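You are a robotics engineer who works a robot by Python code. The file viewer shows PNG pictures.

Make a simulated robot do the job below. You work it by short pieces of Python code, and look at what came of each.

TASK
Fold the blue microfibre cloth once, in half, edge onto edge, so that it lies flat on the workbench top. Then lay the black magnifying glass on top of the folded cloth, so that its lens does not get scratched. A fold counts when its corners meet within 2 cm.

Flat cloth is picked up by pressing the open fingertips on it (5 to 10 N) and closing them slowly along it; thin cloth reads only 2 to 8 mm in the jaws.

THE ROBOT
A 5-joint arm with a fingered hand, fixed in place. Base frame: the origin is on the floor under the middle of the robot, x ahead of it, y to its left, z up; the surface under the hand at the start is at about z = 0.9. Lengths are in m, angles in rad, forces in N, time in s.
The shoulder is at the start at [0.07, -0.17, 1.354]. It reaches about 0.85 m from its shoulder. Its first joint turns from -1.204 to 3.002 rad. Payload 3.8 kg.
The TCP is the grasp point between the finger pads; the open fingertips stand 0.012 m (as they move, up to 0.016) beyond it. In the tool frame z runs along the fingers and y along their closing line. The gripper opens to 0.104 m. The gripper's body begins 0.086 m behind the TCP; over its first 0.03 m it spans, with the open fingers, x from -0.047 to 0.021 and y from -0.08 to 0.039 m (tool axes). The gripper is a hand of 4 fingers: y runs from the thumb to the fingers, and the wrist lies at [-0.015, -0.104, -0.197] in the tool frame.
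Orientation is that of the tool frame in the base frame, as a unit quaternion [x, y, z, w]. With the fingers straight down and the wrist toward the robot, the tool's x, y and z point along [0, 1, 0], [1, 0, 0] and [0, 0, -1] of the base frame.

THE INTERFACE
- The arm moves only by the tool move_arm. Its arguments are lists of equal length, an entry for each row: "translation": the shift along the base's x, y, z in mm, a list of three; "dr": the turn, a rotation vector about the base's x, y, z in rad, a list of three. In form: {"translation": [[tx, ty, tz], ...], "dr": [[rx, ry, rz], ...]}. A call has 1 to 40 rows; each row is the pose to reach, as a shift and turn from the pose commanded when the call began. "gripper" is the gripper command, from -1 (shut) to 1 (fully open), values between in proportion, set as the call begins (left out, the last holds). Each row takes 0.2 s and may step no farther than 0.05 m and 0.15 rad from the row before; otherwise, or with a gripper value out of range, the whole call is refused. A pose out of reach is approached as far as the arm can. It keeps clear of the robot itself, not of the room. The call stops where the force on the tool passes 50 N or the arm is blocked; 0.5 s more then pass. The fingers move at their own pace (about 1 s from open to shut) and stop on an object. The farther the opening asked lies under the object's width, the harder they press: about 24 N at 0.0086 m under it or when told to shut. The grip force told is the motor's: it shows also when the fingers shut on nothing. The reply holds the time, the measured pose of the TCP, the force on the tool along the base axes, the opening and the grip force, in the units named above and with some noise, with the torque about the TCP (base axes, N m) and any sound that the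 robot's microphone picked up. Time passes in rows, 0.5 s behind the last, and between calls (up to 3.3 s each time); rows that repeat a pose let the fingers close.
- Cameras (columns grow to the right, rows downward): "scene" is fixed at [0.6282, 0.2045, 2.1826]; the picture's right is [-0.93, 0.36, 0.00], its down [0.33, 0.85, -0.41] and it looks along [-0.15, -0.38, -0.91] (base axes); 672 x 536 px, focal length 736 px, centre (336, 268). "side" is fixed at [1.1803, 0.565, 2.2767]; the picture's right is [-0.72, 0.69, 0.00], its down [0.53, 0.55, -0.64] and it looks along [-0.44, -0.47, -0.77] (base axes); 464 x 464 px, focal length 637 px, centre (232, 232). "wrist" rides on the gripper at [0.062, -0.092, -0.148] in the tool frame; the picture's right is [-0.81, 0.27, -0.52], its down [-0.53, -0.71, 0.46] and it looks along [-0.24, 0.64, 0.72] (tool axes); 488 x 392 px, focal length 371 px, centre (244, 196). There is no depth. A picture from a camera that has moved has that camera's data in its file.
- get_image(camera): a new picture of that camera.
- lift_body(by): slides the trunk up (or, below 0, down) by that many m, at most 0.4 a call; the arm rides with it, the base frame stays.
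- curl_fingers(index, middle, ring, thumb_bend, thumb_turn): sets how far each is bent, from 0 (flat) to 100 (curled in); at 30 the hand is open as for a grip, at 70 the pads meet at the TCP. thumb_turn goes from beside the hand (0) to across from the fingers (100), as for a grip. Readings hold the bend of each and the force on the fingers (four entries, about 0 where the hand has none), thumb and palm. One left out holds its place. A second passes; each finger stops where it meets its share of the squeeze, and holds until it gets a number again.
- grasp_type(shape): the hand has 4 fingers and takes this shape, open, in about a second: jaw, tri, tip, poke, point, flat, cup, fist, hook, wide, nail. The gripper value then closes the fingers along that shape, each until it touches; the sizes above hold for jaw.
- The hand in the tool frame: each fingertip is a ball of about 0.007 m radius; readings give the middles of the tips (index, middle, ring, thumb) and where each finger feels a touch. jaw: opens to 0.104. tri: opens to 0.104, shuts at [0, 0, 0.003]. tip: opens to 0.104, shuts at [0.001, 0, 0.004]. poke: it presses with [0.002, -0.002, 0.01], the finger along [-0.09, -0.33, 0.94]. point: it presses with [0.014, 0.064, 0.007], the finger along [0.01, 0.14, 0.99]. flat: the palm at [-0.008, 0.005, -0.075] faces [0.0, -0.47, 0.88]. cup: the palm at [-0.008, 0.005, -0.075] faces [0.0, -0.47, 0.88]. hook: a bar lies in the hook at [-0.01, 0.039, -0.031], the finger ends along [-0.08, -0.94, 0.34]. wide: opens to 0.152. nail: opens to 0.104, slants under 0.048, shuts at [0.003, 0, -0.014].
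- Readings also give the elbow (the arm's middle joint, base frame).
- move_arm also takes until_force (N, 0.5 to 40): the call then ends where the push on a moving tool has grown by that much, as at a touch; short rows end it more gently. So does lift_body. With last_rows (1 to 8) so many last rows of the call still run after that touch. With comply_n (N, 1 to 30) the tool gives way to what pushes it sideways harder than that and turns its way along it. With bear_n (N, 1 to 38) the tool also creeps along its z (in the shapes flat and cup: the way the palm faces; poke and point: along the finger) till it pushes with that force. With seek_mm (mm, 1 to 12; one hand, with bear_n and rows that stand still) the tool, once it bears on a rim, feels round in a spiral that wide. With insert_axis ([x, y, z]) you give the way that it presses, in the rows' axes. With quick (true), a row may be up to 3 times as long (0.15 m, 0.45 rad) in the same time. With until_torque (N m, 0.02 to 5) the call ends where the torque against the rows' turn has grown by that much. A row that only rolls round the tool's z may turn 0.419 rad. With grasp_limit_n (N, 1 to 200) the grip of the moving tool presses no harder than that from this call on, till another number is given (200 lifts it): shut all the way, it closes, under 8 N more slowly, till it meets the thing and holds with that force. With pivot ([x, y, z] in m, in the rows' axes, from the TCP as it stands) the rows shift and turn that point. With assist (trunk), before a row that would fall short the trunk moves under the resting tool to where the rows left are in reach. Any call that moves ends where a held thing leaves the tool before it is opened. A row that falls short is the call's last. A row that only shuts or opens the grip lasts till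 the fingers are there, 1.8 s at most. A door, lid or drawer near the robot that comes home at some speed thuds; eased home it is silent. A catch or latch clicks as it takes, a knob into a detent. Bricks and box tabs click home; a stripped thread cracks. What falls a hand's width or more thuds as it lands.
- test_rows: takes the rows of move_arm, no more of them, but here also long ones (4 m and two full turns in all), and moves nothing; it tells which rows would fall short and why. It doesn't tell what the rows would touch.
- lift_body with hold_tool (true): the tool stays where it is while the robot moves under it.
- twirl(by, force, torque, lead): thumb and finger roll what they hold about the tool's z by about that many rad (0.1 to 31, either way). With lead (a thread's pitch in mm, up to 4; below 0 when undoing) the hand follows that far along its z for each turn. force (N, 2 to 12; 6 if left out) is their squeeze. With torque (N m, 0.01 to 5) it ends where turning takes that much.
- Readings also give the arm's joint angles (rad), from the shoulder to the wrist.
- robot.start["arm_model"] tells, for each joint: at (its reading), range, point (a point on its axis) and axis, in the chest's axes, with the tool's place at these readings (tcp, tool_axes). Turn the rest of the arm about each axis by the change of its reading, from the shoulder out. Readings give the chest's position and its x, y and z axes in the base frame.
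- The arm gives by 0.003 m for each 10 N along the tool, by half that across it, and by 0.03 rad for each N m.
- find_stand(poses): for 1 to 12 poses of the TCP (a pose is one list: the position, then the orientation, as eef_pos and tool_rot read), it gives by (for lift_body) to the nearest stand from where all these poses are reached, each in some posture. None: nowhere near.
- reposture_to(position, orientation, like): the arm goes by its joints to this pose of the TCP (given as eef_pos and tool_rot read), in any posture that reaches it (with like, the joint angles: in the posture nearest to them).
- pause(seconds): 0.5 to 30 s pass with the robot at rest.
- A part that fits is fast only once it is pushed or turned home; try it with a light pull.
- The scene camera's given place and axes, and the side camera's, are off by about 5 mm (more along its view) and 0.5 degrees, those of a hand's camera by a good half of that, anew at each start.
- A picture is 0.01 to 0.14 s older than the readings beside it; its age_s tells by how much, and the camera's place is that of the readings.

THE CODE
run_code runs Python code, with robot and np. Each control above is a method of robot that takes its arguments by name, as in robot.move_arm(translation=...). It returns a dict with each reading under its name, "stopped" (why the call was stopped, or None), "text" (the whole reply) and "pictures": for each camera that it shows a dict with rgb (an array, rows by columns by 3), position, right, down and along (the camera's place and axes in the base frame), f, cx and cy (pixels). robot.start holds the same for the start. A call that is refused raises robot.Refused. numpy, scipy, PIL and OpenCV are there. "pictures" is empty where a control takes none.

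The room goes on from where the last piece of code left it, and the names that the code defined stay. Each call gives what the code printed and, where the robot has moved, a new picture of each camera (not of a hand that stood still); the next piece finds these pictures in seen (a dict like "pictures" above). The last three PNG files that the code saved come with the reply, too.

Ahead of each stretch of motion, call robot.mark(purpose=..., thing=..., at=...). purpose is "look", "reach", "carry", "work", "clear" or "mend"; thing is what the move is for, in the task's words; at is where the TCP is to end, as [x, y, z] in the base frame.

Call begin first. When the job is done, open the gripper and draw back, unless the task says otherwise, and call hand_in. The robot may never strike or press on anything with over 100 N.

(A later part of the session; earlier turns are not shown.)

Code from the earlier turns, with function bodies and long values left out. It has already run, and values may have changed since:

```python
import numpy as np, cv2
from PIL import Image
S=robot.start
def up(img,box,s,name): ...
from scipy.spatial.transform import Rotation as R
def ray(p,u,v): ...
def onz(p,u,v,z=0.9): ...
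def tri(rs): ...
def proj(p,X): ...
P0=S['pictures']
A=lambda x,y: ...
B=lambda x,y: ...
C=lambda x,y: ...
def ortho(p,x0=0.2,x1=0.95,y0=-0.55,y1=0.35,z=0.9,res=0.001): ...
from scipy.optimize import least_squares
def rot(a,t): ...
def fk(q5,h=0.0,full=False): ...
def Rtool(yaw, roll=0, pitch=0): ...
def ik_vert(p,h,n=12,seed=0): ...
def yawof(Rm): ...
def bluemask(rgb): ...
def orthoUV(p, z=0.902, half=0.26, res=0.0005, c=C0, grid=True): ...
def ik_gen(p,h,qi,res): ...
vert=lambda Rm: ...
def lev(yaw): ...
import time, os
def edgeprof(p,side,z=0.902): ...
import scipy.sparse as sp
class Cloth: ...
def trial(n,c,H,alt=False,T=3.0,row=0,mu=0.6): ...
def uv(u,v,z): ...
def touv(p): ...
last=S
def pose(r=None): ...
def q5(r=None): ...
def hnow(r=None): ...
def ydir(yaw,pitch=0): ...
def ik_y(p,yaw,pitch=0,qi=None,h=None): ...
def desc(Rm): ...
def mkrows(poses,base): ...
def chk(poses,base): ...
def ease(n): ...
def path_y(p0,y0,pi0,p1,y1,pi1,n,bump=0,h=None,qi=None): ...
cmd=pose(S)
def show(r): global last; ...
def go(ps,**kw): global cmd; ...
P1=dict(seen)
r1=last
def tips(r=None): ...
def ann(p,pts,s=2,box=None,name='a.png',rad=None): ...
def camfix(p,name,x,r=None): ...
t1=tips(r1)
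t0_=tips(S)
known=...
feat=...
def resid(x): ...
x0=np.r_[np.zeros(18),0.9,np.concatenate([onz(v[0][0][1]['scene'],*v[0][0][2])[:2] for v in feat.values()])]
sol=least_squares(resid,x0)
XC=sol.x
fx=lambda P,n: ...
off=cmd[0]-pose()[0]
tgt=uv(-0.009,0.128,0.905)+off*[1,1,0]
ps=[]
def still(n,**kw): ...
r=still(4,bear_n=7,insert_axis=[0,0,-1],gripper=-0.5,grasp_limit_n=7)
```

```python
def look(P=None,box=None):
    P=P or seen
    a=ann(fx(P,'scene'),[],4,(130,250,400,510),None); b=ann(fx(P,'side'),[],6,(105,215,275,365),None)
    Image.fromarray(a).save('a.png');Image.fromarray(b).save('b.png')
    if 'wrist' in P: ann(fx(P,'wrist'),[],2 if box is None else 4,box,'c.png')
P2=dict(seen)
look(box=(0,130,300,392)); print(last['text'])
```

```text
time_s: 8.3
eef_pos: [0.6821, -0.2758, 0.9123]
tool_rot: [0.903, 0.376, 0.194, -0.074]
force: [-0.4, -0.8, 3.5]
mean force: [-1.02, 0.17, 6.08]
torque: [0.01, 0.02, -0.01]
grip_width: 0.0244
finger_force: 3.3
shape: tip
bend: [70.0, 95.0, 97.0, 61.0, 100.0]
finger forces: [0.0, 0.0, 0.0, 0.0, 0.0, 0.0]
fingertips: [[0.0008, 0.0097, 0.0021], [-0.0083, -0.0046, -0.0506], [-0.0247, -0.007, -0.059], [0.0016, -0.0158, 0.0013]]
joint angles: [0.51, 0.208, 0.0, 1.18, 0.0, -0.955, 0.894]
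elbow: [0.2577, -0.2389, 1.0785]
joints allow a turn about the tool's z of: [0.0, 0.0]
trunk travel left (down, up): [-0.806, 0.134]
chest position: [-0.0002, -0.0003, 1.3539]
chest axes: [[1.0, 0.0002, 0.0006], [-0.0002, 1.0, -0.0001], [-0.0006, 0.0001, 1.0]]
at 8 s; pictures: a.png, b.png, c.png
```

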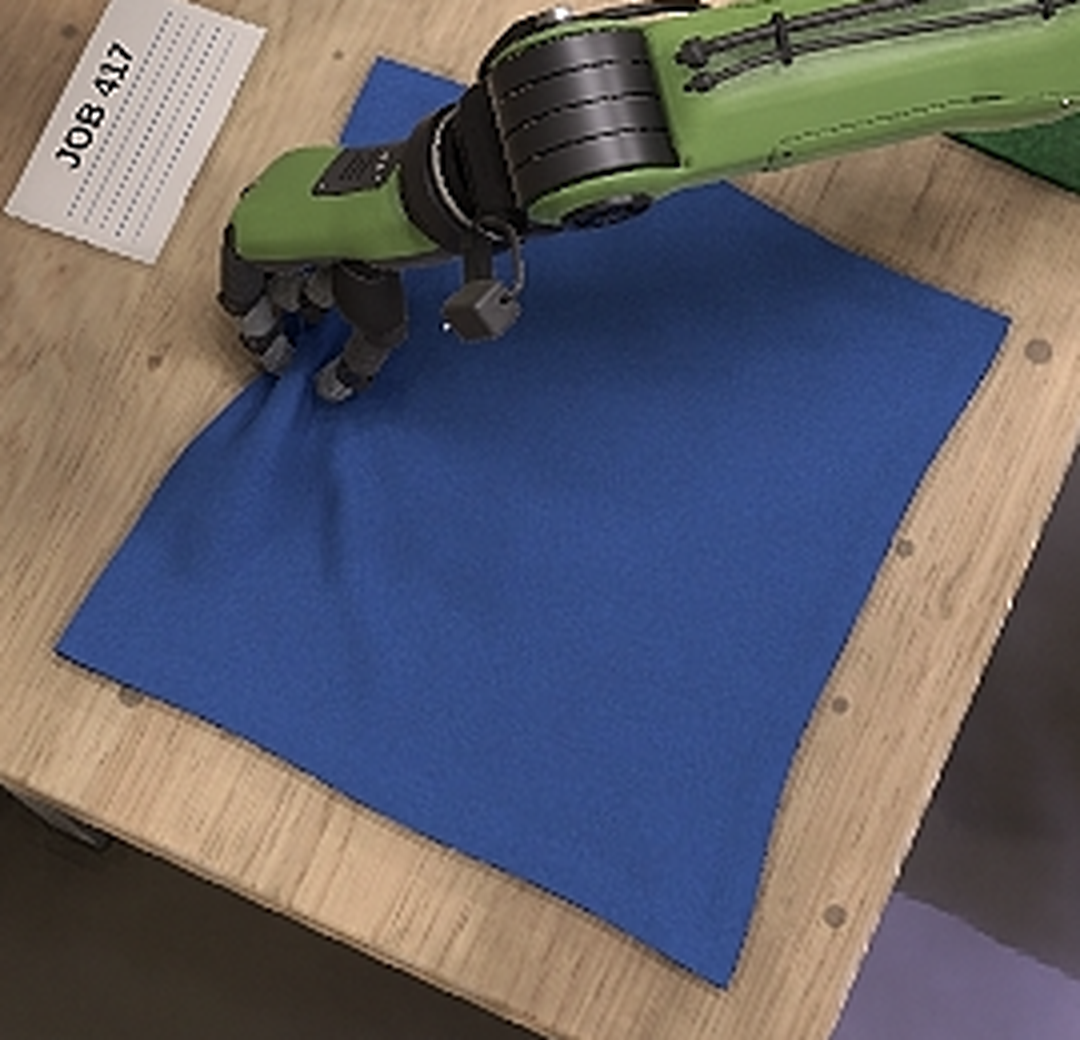

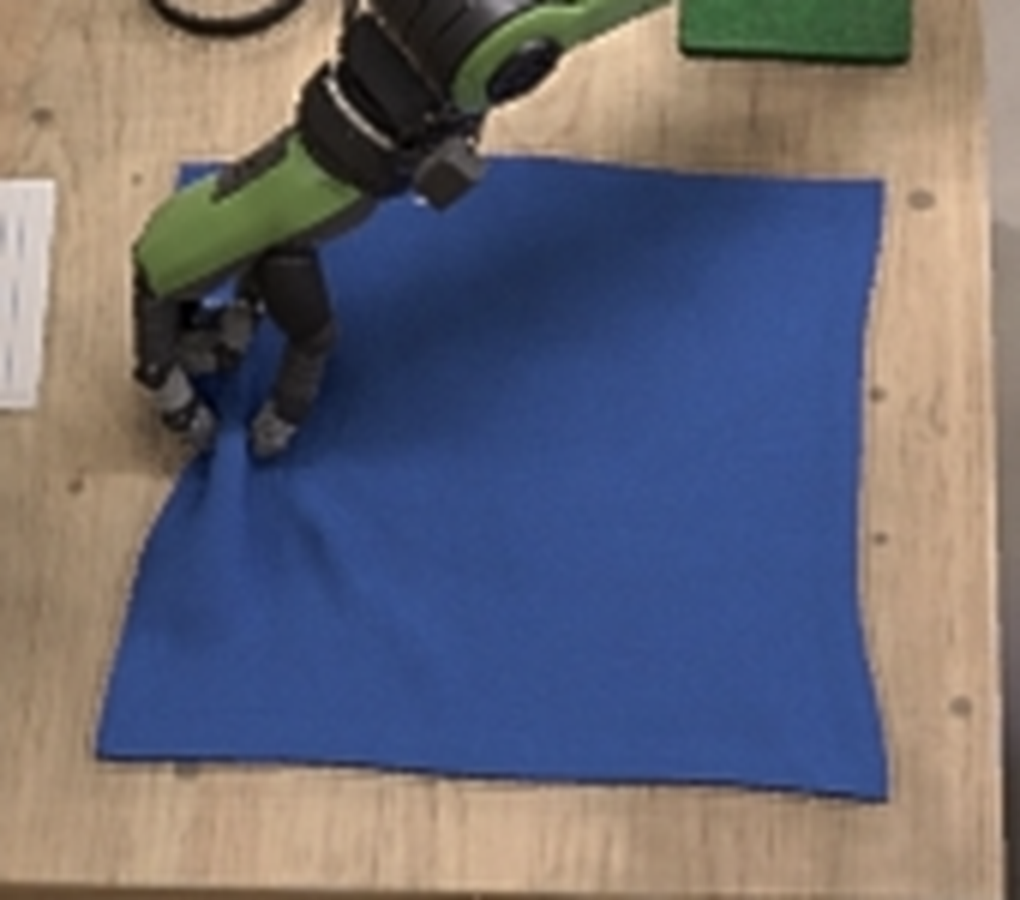

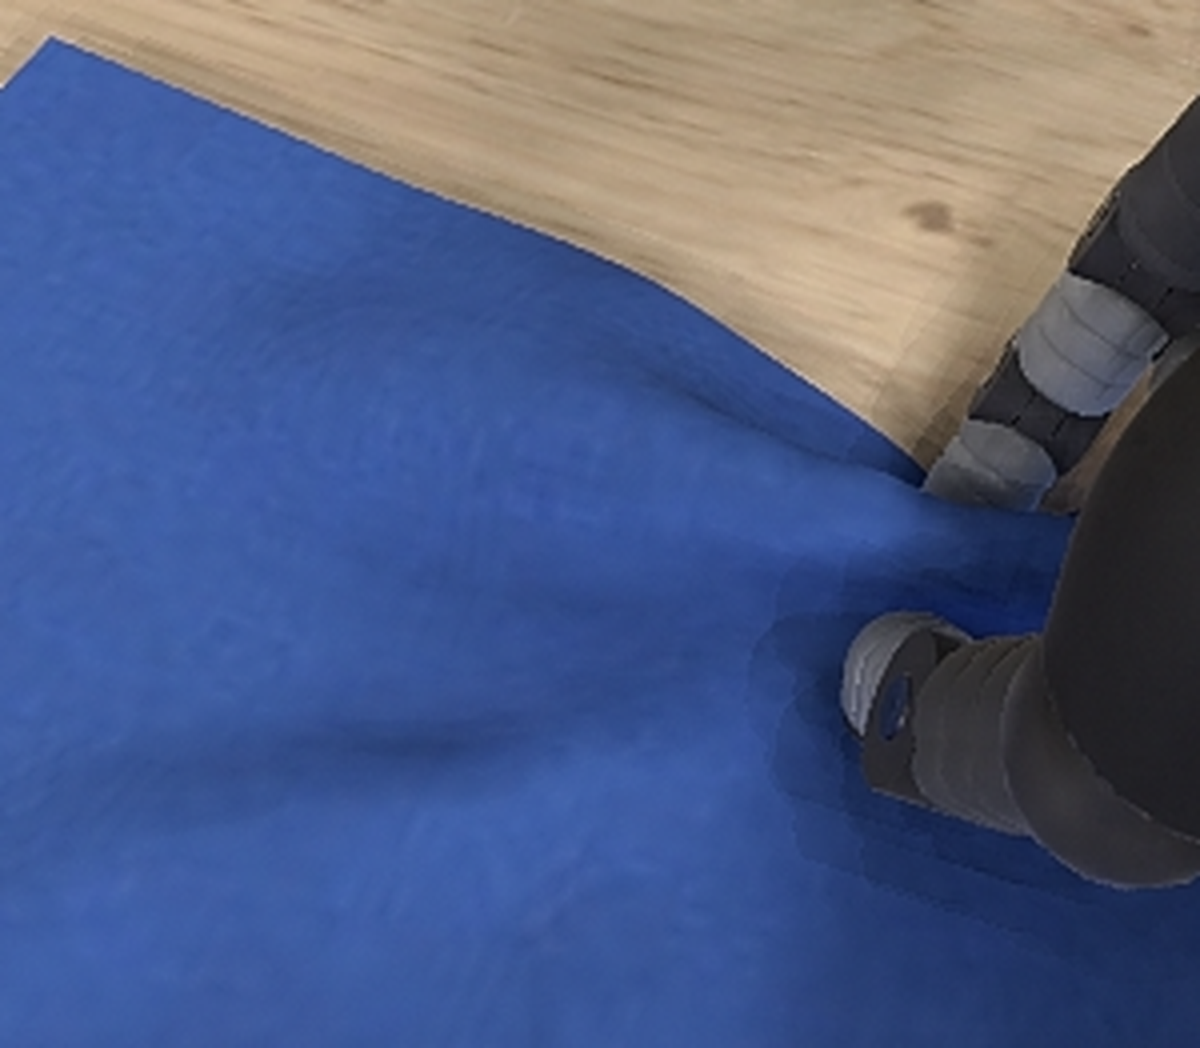

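```python
ZC=0.904
im=np.full((900,1300,3),255,np.uint8)
for i,side in enumerate('TBLR'):
    for P,n,col in((P0,'scene',(0,0,0)),(P2,'scene',(255,0,0)),(P0,'side',(120,120,120)),(P2,'side',(255,140,0))):
        e=edgeprof(fx(P,n),side,ZC); m=0.16 if side in 'TL' else -0.165
        for a,b in e: cv2.circle(im,(int(650-a*3400),int(120+i*210-(b-m)*4000)),1,col,-1)
    cv2.putText(im,side,(5,120+i*210),0,0.7,(255,0,0),1)
    for k in range(-2,3): cv2.line(im,(30,120+i*210+40*k),(1300,120+i*210+40*k),(210,210,255),1)
for t in np.arange(-0.16,0.161,0.04): cv2.line(im,(int(650-t*3400),0),(int(650-t*3400),1000),(200,200,255),1)
Image.fromarray(im).save('a.png')
o=orthoUV(fx(P2,'scene'),ZC,0.2,0.0004).astype(float); g=np.clip((o[...,2]-70)*3,0,255).astype(np.uint8);Image.fromarray(g).save('b.png')
Image.fromarray(orthoUV(fx(P2,'wrist'),ZC,0.2,0.0004)).save('c.png')
import shutil,importlib.util
print(shutil.which('gcc'),shutil.which('cc'),importlib.util.find_spec('numba'))
```

```text
None None None
at 8 s; pictures: a.png, b.png, c.png
```

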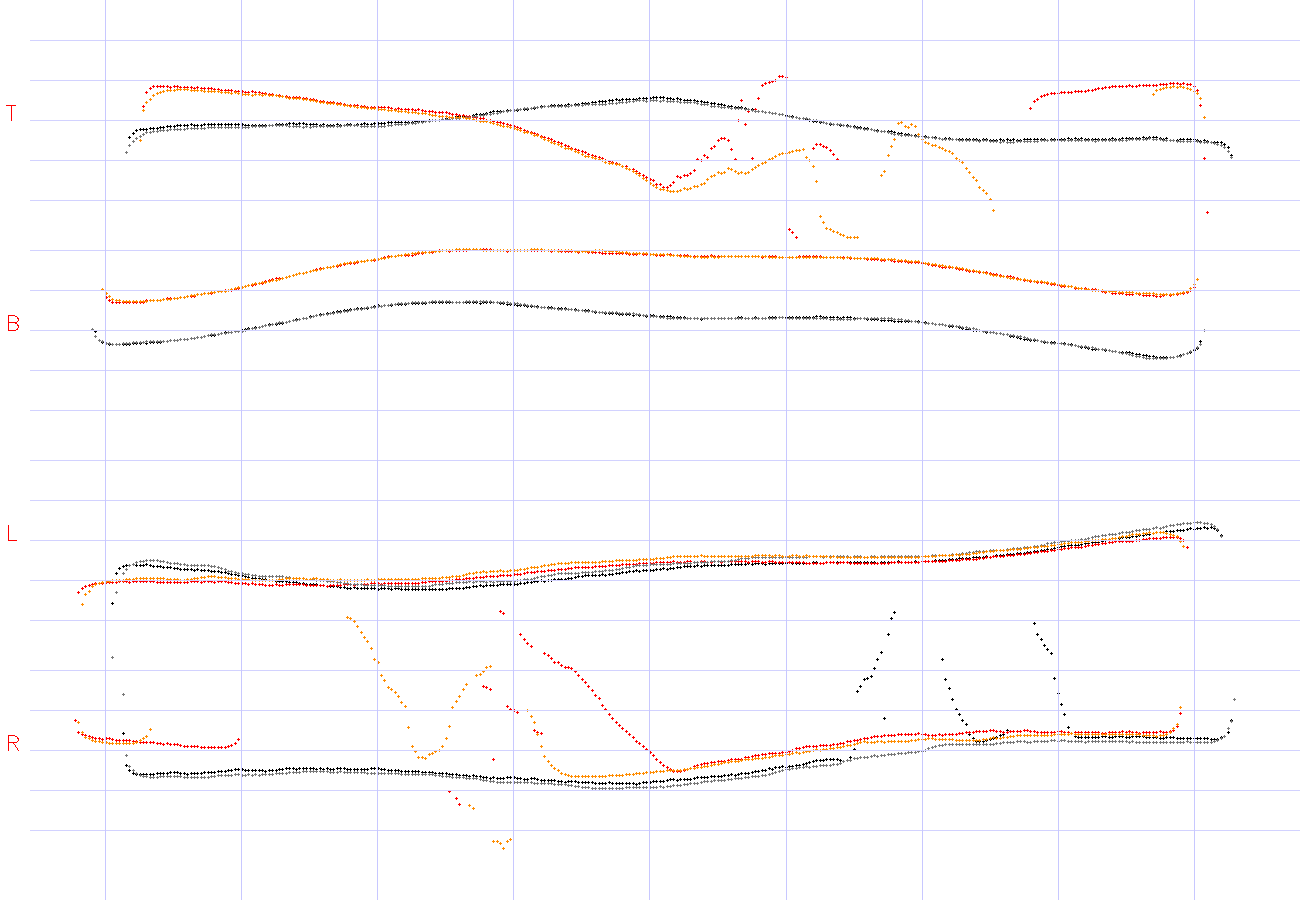

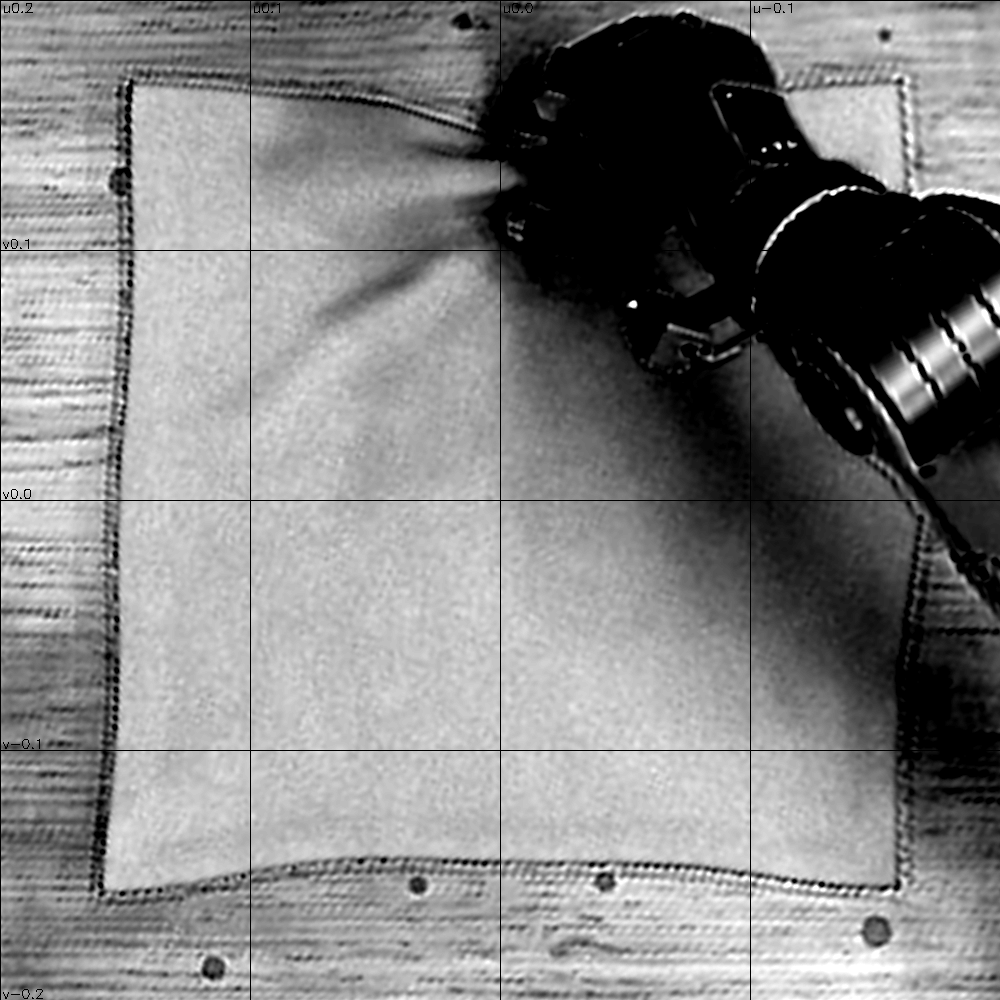

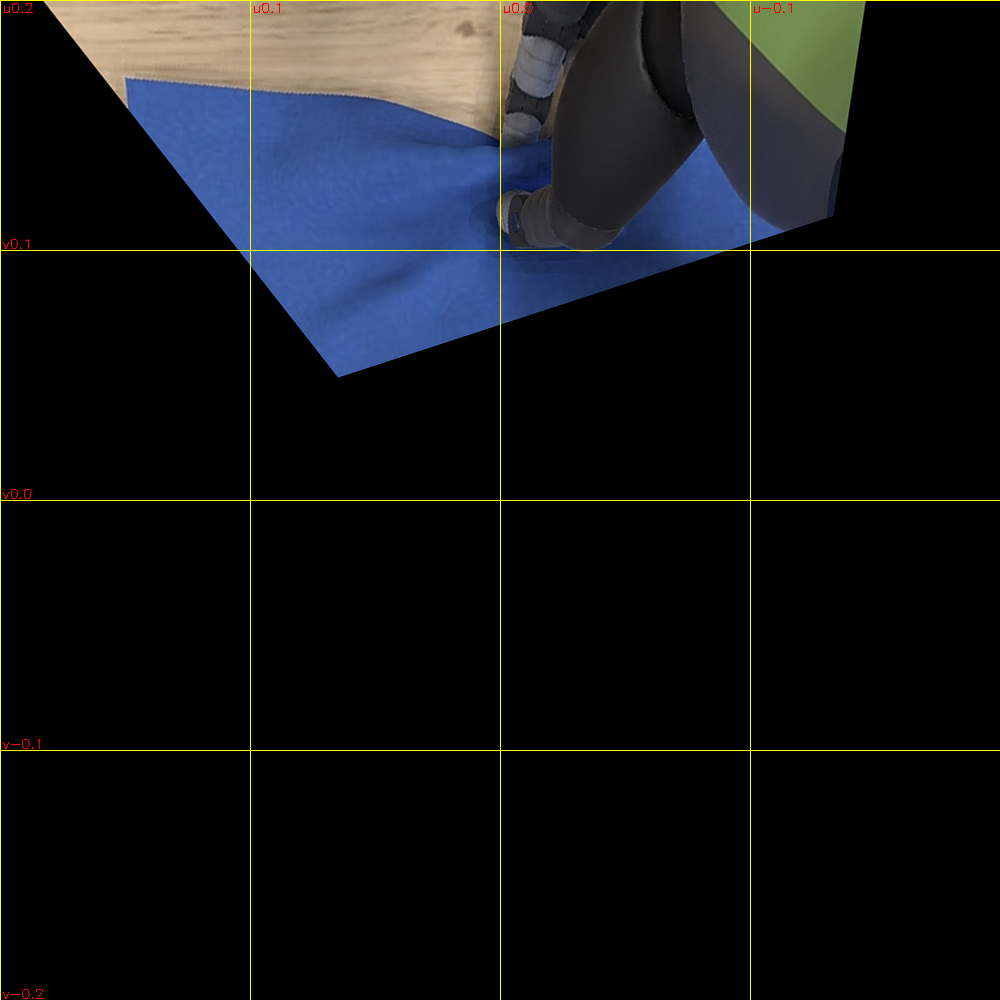

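```python
from scipy.spatial import cKDTree
class Cloth2(Cloth):
    th=0.003; muc=0.6
    def broad(s):
        X=s.x[s.T];cen=X.mean(1);h=s.l.min()
        pr=cKDTree(s.x).sparse_distance_matrix(cKDTree(cen),h*0.85,output_type='ndarray');i,j=pr['i'],pr['j']
        if not hasattr(s,'c0'): s.c0=s.x0[s.T].mean(1)
        k=np.linalg.norm(s.x0[i]-s.c0[j],axis=1)>h*1.6;i,j=i[k],j[k];s.G=None
        if len(i)==0:return
        a=X[j,0];e1=X[j,1]-a;e2=X[j,2]-a;d=s.x[i]-a;n=np.cross(e1,e2);n2=(n*n).sum(1)+1e-20
        b1=(np.cross(d,e2)*n).sum(1)/n2;b2=(np.cross(e1,d)*n).sum(1)/n2;n/=np.sqrt(n2)[:,None];ds=(d*n).sum(1)
        k=(b1>-.15)&(b2>-.15)&(b1+b2<1.15)&(abs(ds)<s.th+0.003)
        if not k.any():return
        i,j,b1,b2,n,ds=i[k],j[k],b1[k],b2[k],n[k],ds[k];m=len(i);s.N=n*np.sign(ds)[:,None]
        s.G=sp.csr_matrix((np.c_[np.ones(m),b1+b2-1,-b1,-b2].ravel(),np.c_[i,s.T[j]].ravel(),np.arange(0,4*m+1,4)),(m,s.n**2));s.Gt=s.G.T.tocsr()
    def run(s,T,ids=None,path=None,damp=4.):
        dt=s.dt;N=int(T/dt);es=lambda a,b:np.einsum('ij,ij->i',a,b)
        for it in range(N):
            if it%16==0:s.broad()
            d=s.D@s.x;l=np.sqrt(es(d,d));d/=l[:,None];dv=es(s.D@s.v,d)
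            f=-(s.Dt@(d*(s.ke*(l-s.l+dt*0.3*dv))[:,None]))-s.Q@s.x
            if s.G is not None:
                w=s.G@s.v;wn=es(w,s.N);pen=s.th-es(s.G@s.x,s.N);fn=np.maximum(0,8*pen-0.01*wn)*(pen>0)
                w-=wn[:,None]*s.N;wt=np.sqrt(es(w,w))+1e-9
                f+=s.Gt@(s.N*fn[:,None]-w*np.minimum(s.muc*fn/wt,0.1*s.m/dt)[:,None])
            v=s.v*(1-damp*dt)+f*(dt/s.m);v[:,2]-=9.81*dt
            j=np.maximum(0,-(s.x[:,2]/dt+v[:,2]));v[:,2]+=j
            vt=np.hypot(v[:,0],v[:,1])+1e-12;v[:,:2]*=np.maximum(0,1-s.mu*j/vt)[:,None]
            if ids is not None: v[ids]=(path((it+1)/N)-s.x[ids])/dt
            s.v=v;s.x=s.x+v*dt
def mk(c,n=21,shear=1.0,mu=0.6,k=100.,alt=True,seed=0):
    cl=Cloth2(n,c,k=k,mu=mu,alt=alt);cl.ke=np.where(cl.l>cl.l.min()*1.2,k*shear,k)
    cl.x[:,2]+=np.random.default_rng(seed).random(n*n)*2e-4;return cl
def pinch(cl,di=0.022,dt_=0.0146,rows=4):
    n=cl.n;ids=[n//2,rows*n+n//2];cl.x[[r*n+n//2 for r in range(1,rows)],2]+=0.002
    p0=cl.x[ids].copy();cl.run(0.7,ids,lambda t:p0+np.array([[di,0,0],[-dt_,0,0]])*t);p1=cl.x[ids].copy();cl.run(0.3,ids,lambda t:p1);return ids
t0=time.time();rows=[]
for sh in(1,0.02,0.003):
    r=[]
    for c in(0.01,0.015,0.02,0.03):
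        cl=mk(c,shear=sh);pinch(cl);d=cl.x-cl.x0;r.append(cl.draw(320))
        print(sh,c,'edge dx',np.round(-d[[10,8,6,4,2,0],0]*1000),'corner in',round(d[0,1]*1000),'z',np.round(cl.x[[21*2+10,21*2+6,21*2+3,21*2],2]*1000),'far',np.round(-d[[-21,-11],0]*1000))
    rows.append(np.hstack(r))
Image.fromarray(np.vstack(rows)).save('a.png');print(time.time()-t0)
print('observed edge dx: -22,-6,+2,+6,+8,+10 ; corner in 4..8')
```

```text
1 0.01 edge dx [-22.  -8.  -1.   6.  13.  19.] corner in 19 z [10. 16.  6.  0.] far [19. 18.]
1 0.015 edge dx [-22. -13.   3.   8.  13.  19.] corner in 16 z [8. 0. 7. 0.] far [19. 19.]
1 0.02 edge dx [-22.  -4.   3.   7.  13.  18.] corner in 21 z [ 6. 25.  1. -0.] far [18. 17.]
1 0.03 edge dx [-22.  -5.   5.  11.  13.  14.] corner in 4 z [ 0. 11.  4.  0.] far [13. 13.]
0.02 0.01 edge dx [-22. -11.  -3.   0.  -0.   0.] corner in 3 z [16.  9.  0. -0.] far [0. 9.]
0.02 0.015 edge dx [-22.  -7.   2.   1.   0.   0.] corner in 5 z [ 0.  0. -0.  0.] far [ 0. 10.]
0.02 0.02 edge dx [-22.  -6.   1.   1.   0.   0.] corner in 4 z [16.  4.  0. -0.] far [0. 9.]
0.02 0.03 edge dx [-22.  -6.   1.   1.   1.   0.] corner in 4 z [26.  8.  0.  0.] far [0. 9.]
0.003 0.01 edge dx [-22.  -8.  -0.  -0.  -0.  -0.] corner in 4 z [14.  2.  0. -0.] far [ 0. 11.]
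0.003 0.015 edge dx [-22.  -5.   0.  -0.   0.   0.] corner in 6 z [1. 0. 0. 0.] far [ 1. 11.]
0.003 0.02 edge dx [-22.  -3.   0.  -0.  -0.  -0.] corner in 6 z [19.  2.  0.  0.] far [ 0. 11.]
0.003 0.03 edge dx [-22.  -5.   0.   0.  -0.  -0.] corner in 5 z [26.  7.  0.  0.] far [ 0. 11.]
21.140679597854614
observed edge dx: -22,-6,+2,+6,+8,+10 ; corner in 4..8
at 8 s; pictures: a.png
```

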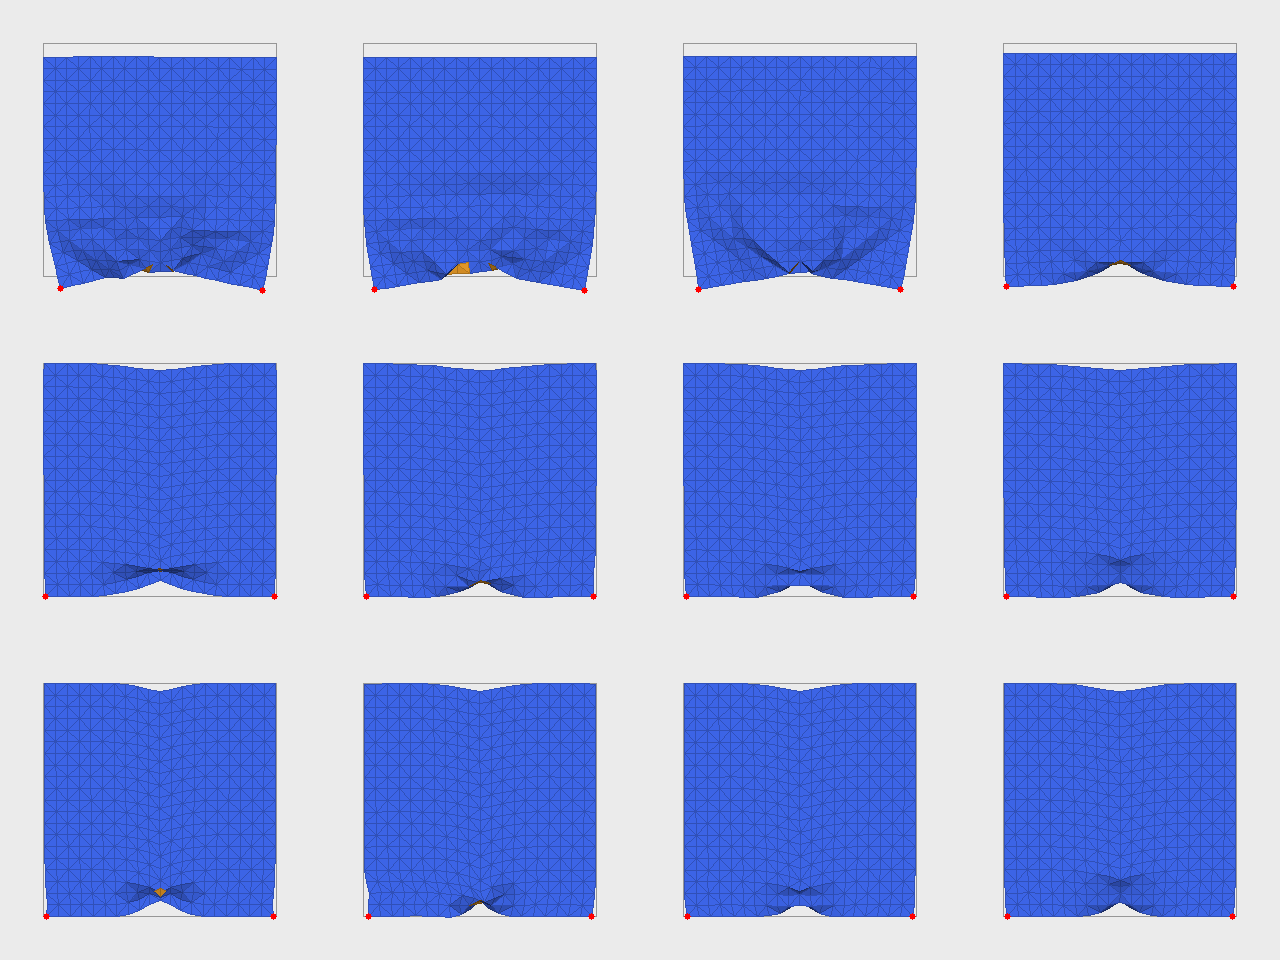

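```python
import copy
def closed(c,n=21,**kw):
    cl=mk(c,n=n,**kw);m=n//2;ids=[m,4*n+m]
    ids=[m,n+m,3*n+m,4*n+m,2*n+m];p0=cl.x[ids].copy();xc=-0.16+0.04;h=0.016
    def f(t):
        a=t*np.radians(82);b=t*np.radians(60);w=h*np.cos(a);w2=h*np.cos(b);c_=p0[4,0]+(xc-p0[4,0])*t
        return np.array([[c_-w-w2,0,0],[c_-w,0,h*np.sin(b)],[c_+w,0,h*np.sin(b)],[c_+w+w2,0,0],[c_,0,h*np.sin(a)+h*np.sin(b)]])
    cl.run(1.0,ids,f);cl.ids=[n+m,3*n+m];cl.hold=cl.x[cl.ids].copy();cl.run(0.2,cl.ids,lambda t:cl.hold);return cl
def carry(cl,way,T,pics=None):
    way=np.array(way);d=np.r_[0,np.cumsum(np.linalg.norm(np.diff(way,axis=0),axis=1))];p0=cl.x[cl.ids].copy()
    f=lambda t:p0+np.array([np.interp(t*d[-1],d,way[:,k]) for k in range(3)])-way[0]
    for a in range(4):
        cl.run(T/4,cl.ids,lambda t:f((a+t)/4))
        if pics is not None:pics.append(cl.draw(200))
t0=time.time();rows=[]
for c in(0.02,0.025,0.032):
    base=closed(c)
    for Hh in(0.04,0.07):
        cl=copy.deepcopy(base);r=[cl.draw(200)];D=cl.x[-11,0]-0.045-cl.hold[:,0].mean()
        carry(cl,[(0,0,0),(0.02,0,Hh*0.7),(0.06,0,Hh),(D-0.06,0,Hh),(D,0,0.005)],3.0,r);cl.run(0.8);r.append(cl.draw(200));rows.append(np.hstack(r));print(c,Hh,cl.err(),time.time()-t0)
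Image.fromarray(np.vstack(rows)).save('a.png')
```

```text
0.02 0.04 [0.133 0.145] 9.506299495697021
0.02 0.07 [0.184 0.184] 16.715197801589966
0.025 0.04 [0.003 0.003] 26.380715131759644
0.025 0.07 [0.003 0.003] 33.81973338127136
0.032 0.04 [0.056 0.056] 42.73085951805115
0.032 0.07 [0.026 0.026] 49.670257329940796
at 8 s; pictures: a.png
```

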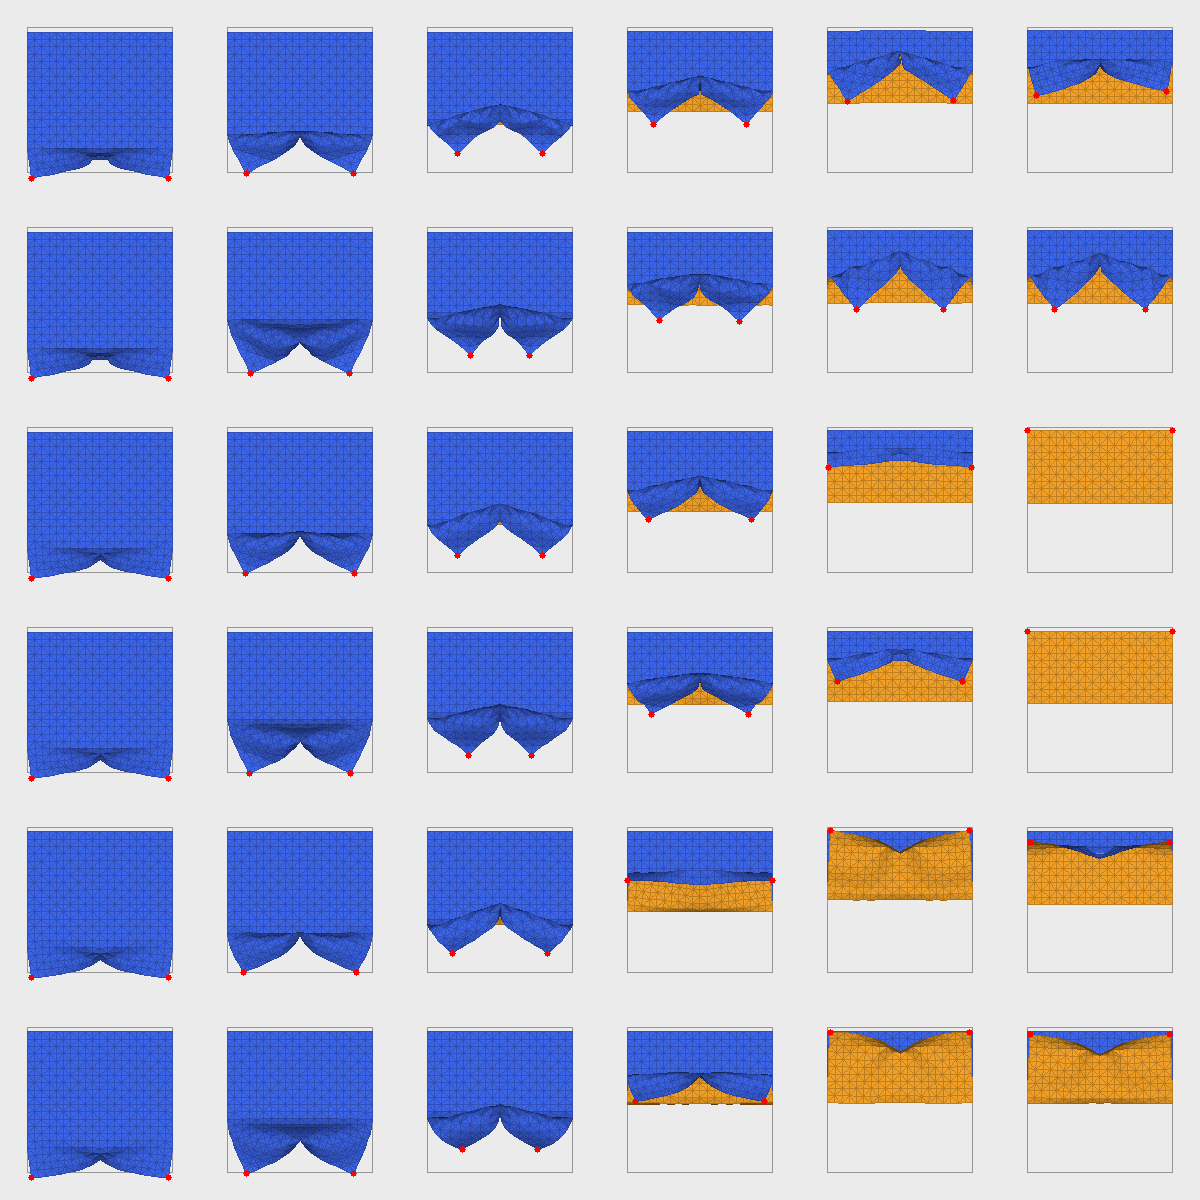

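```python
def closed2(c,n=21,**kw):
    cl=mk(c,n=n,**kw);m=n//2;ids=[m,2*n+m,n+m];p0=cl.x[ids].copy();h=0.32/(n-1)
    def f(t):
        a=t*np.radians(78);w=h*np.cos(a);c_=p0[2,0]
        return np.array([[c_-w,0,0],[c_+w,0,0],[c_,0,h*np.sin(a)]])
    cl.run(0.6,ids,f);cl.ids=ids;cl.hold=cl.x[cl.ids].copy();cl.run(0.1,cl.ids,lambda t:cl.hold);return cl
t0=time.time();rows=[]
for c in(0.016,0.02,0.025):
    base=closed2(c)
    for Hh in(0.03,0.06):
        cl=copy.deepcopy(base);r=[cl.draw(200)];D=cl.x[-11,0]-0.016-cl.hold[:,0].mean()
        carry(cl,[(0,0,0),(0.02,0,Hh*0.7),(0.06,0,Hh),(D-0.06,0,Hh),(D,0,0.005)],3.0,r);cl.run(0.8);r.append(cl.draw(200));rows.append(np.hstack(r));print(c,Hh,cl.err(),time.time()-t0)
Image.fromarray(np.vstack(rows)).save('a.png')
```

```text
0.016 0.03 [0.047 0.047] 8.902419805526733
0.016 0.06 [0.079 0.079] 16.381956100463867
0.02 0.03 [0.049 0.049] 24.716159343719482
0.02 0.06 [0.047 0.047] 31.95805525779724
0.025 0.03 [0.01 0.01] 40.5066556930542
0.025 0.06 [0.016 0.016] 47.51997900009155
at 8 s; pictures: a.png
```

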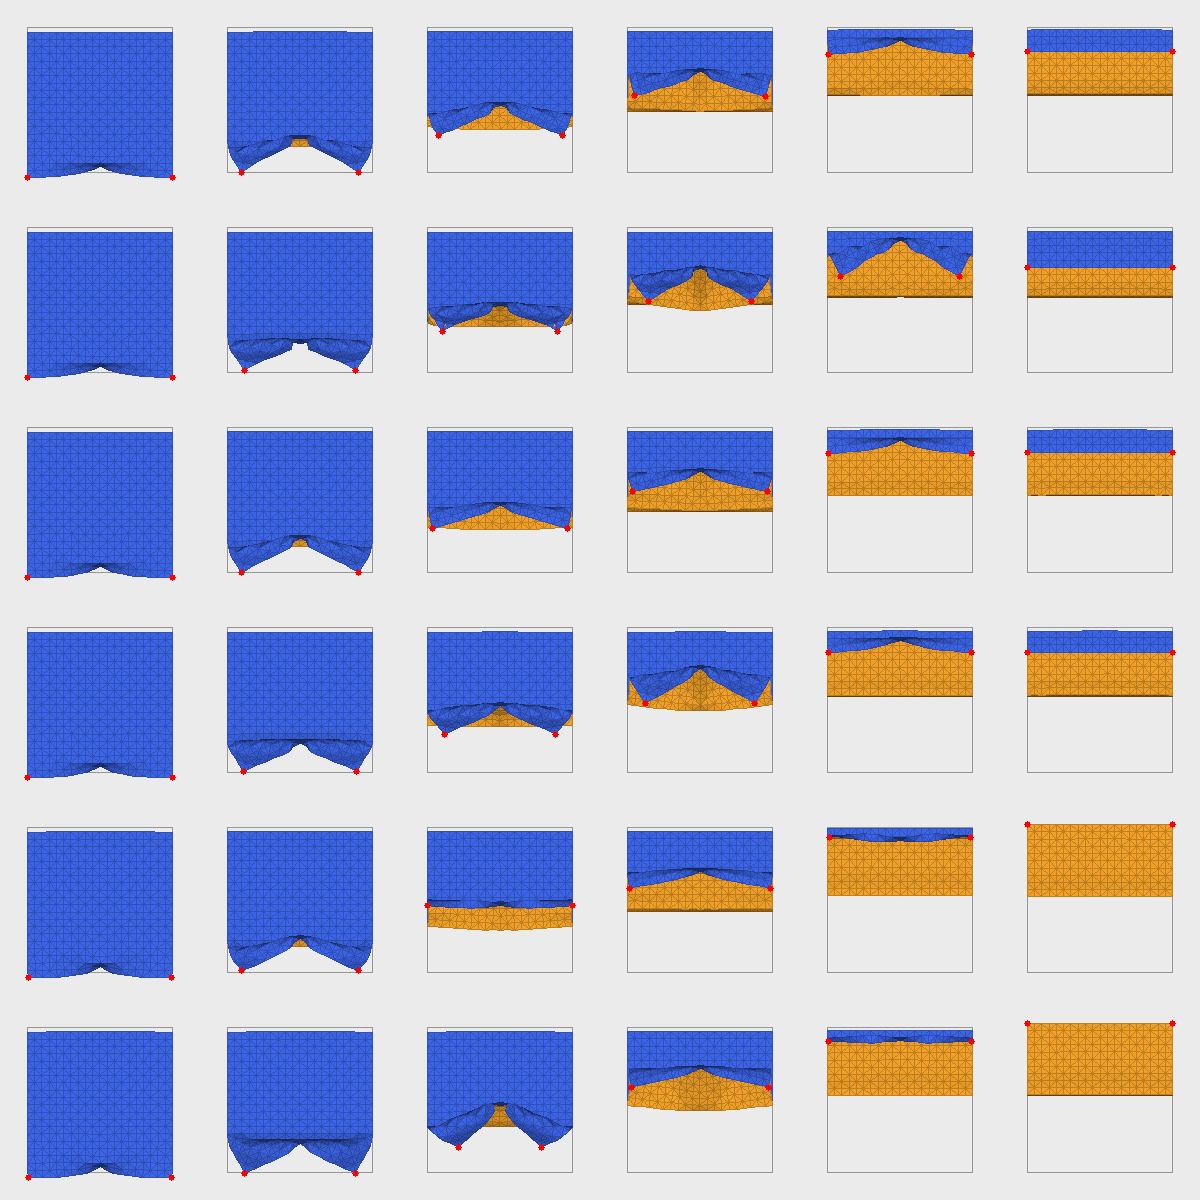

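```python
def cr(a,b): return np.stack([a[:,1]*b[:,2]-a[:,2]*b[:,1],a[:,2]*b[:,0]-a[:,0]*b[:,2],a[:,0]*b[:,1]-a[:,1]*b[:,0]],1)
es=lambda a,b:np.einsum('ij,ij->i',a,b)
class Dih:
    def __init__(s,cl,c):
        E={}
        for t in cl.T:
            for i in range(3): E.setdefault(tuple(sorted((t[i],t[(i+1)%3]))),[]).append(t[(i+2)%3])
        s.H=np.array([[o[0],o[1],a,b] for (a,b),o in E.items() if len(o)==2]);x=cl.x0;H=s.H
        e=x[H[:,3]]-x[H[:,2]];A=(np.linalg.norm(cr(e,x[H[:,0]]-x[H[:,2]]),axis=1)+np.linalg.norm(cr(e,x[H[:,1]]-x[H[:,2]]),axis=1))/2
        s.k=c**3*0.03/0.32**2*9.81*es(e,e)/A;m=len(H);s.S=sp.csr_matrix((np.ones(4*m),(H.T.ravel(),np.arange(4*m))),(cl.n**2,4*m));s.c=0;s.f=None
    def __matmul__(s,x):
        if s.c%3==0:
            H=s.H;x1,x2,x3,x4=x[H[:,0]],x[H[:,1]],x[H[:,2]],x[H[:,3]];E=x4-x3;l=np.sqrt(es(E,E))
            a,b,c,d=x1-x3,x1-x4,x2-x3,x2-x4;N1=cr(a,b);N2=cr(d,c);th=np.arctan2(es(cr(N1,N2),E)/l,es(N1,N2))
            g=s.k*th;N1*=(g/es(N1,N1))[:,None];N2*=(g/es(N2,N2))[:,None];En=E/l[:,None]
            s.f=-(s.S@np.vstack([l[:,None]*N1,l[:,None]*N2,es(b,En)[:,None]*N1+es(d,En)[:,None]*N2,-es(a,En)[:,None]*N1-es(c,En)[:,None]*N2]))
        s.c+=1;return s.f
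_mk=mk
def mk(c,n=21,dih=True,**kw):
    cl=_mk(c,n=n,**kw)
    if dih: cl.Q=Dih(cl,c)
    return cl
cl=_mk(0.02);D_=Dih(cl,0.02);x=cl.x0.copy();x[:,2]=0.05*x[:,0]**2+0.02*np.sin(20*x[:,1])*0.1;print(np.sum((D_@x)[:,2]*(cl.Q@x)[:,2])/np.sum((cl.Q@x)[:,2]**2))
t0=time.time();rows=[]
for c in(0.018,0.023):
    base=closed(c)
    for Hh in(0.03,0.07):
        cl=copy.deepcopy(base);r=[cl.draw(200)];D=cl.x[-11,0]-0.045-cl.hold[:,0].mean()
        carry(cl,[(0,0,0),(0.02,0,Hh*0.7),(0.06,0,Hh),(D-0.06,0,Hh),(D,0,0.005)],2.5,r);cl.run(0.8);r.append(cl.draw(200));rows.append(np.hstack(r));print(c,Hh,cl.err(),time.time()-t0)
Image.fromarray(np.vstack(rows)).save('a.png')
```

```text
0.9991163774283629
0.018 0.03 [0.101 0.105] 10.337352275848389
0.018 0.07 [0.175 0.174] 17.313637018203735
0.023 0.03 [0.018 0.016] 25.48802947998047
0.023 0.07 [0.018 0.017] 31.7874972820282
at 8 s; pictures: a.png
```

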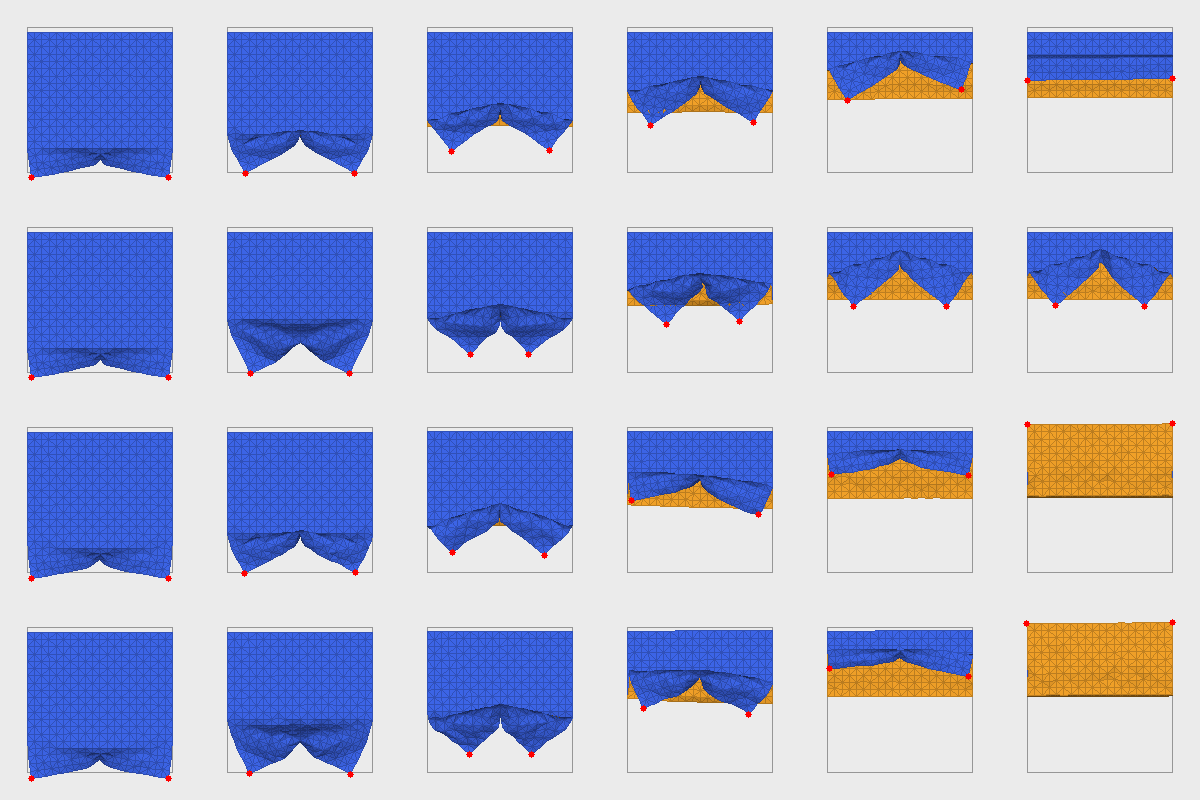

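```python
r=still(4,bear_n=5,insert_axis=[0,0,-1],gripper=-1,grasp_limit_n=7)
print(r['fingertips'])
```

```text
t 9.7 stop None uvz [-0.0089  0.1281  0.9116] yaw -44.9 pitch 0.7 roll 24.1 F [-0.9, 1.1, 4.9] T [0.03, 0.06, 0.04] w 0.0126 ff 7.1 [0.0, 0.0, 0.0, 0.0, 0.0, 0.1] bend [71.0, 100.0, 100.0, 65.0, 100.0]
  tips uvz [[-0.0062, 0.1353, 0.9107], [-0.0411, 0.1259, 0.962], [-0.0584, 0.124, 0.9612], [-0.0061, 0.1157, 0.9098]]
[[0.0021, 0.0072, 0.002], [-0.0088, -0.0016, -0.0592], [-0.0249, -0.0035, -0.0655], [0.0019, -0.0124, 0.0026]]
at 10 s; pictures: scene, wrist, side
```

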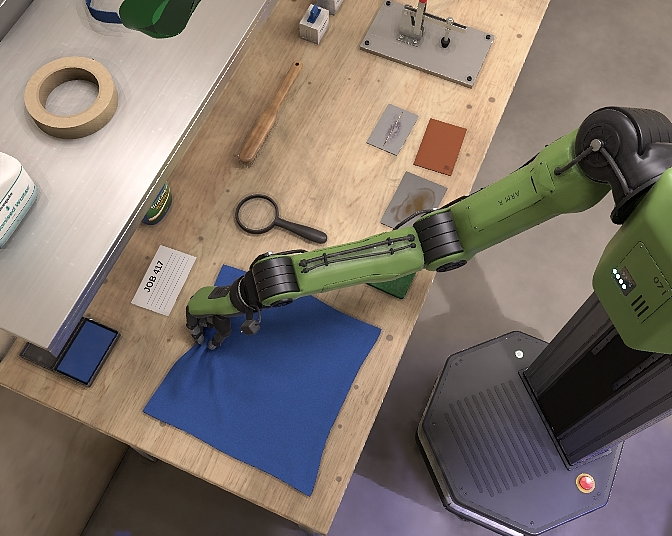

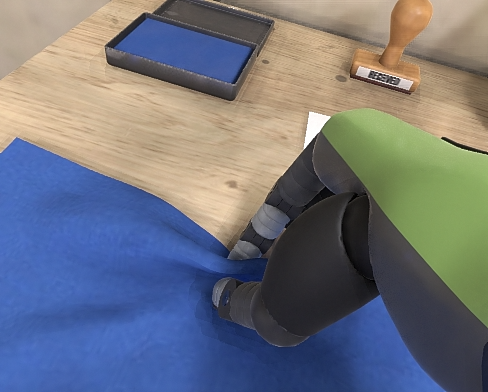

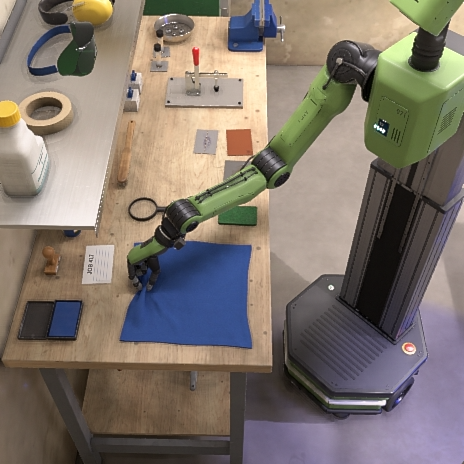

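```python
P3=dict(seen)
from scipy.interpolate import PchipInterpolator
def path_way(way,n,h=None,easy=True):
    # way rows: u,v,z,yaw,pitch
    way=np.array(way,float);d=np.r_[0,np.cumsum(np.linalg.norm(np.diff(way[:,:3],axis=0),axis=1))];f=PchipInterpolator(d/d[-1],way);q=q5();out=[]
    for t in (ease(n) if easy else np.arange(1,n+1)/n):
        w=f(t);p=uv(*w[:3]);q,Rm,e=ik_y(p,w[3],w[4],q,h);assert e<1e-3,(t,e);out.append((p,Rm))
    return out
def here():
    p,Rm=cmd;return [*touv(p),yawof(Rm),np.degrees(np.arcsin(Rm[2,1]))]
cmd=(pose()[0]+[0,0,-0.0015],pose()[1])
robot.mark(purpose='work',thing='blue microfibre cloth',at=uv(0,-0.1,0.92).tolist())
ps=path_way([here(),(-0.008,0.115,0.935,-44,0.5),(-0.007,0.08,0.951,-43,0),(-0.005,0.02,0.953,-40,0)],9)
print(desc(ps[-1][1]),chk(ps,cmd))
r=go(ps); P4=dict(seen)
```

```text
yaw -40.0 pitch -0.0 roll 27.3 (np.float64(0.01805557899561173), 0.019517889237475248)
t 12.7 stop None uvz [-0.005   0.02    0.9526] yaw -40.0 pitch -0.3 roll 27.1 F [-0.1, -0.5, -0.1] T [0.0, 0.04, -0.01] w 0.0114 ff 6.2 [0.0, 0.1, 0.0, 0.0, 0.0, 0.0] bend [70.0, 100.0, 100.0, 65.0, 100.0]
  tips uvz [[-0.0013, 0.0267, 0.9511], [-0.0398, 0.0217, 1.0013], [-0.0571, 0.0213, 0.9996], [-0.0035, 0.0082, 0.9514]]
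at 13 s; pictures: scene, wrist, side
```

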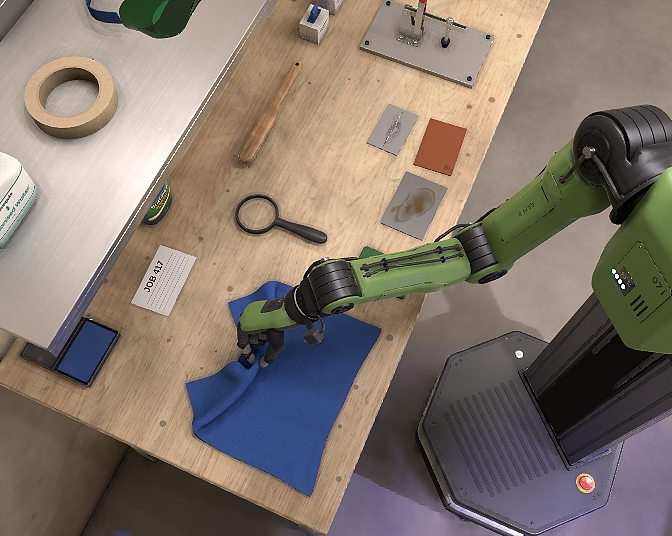

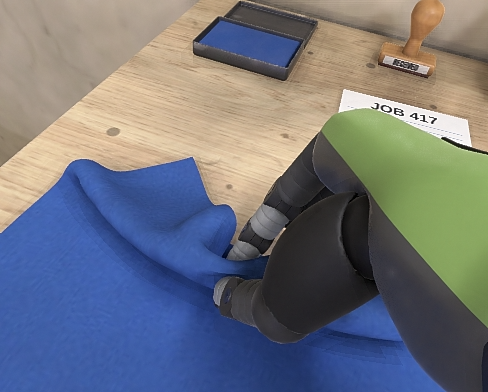

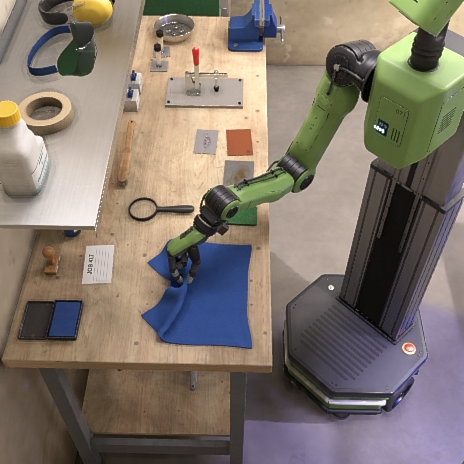

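```python
P4=dict(seen);look()
```

```text
at 13 s; pictures: a.png, b.png, c.png
```

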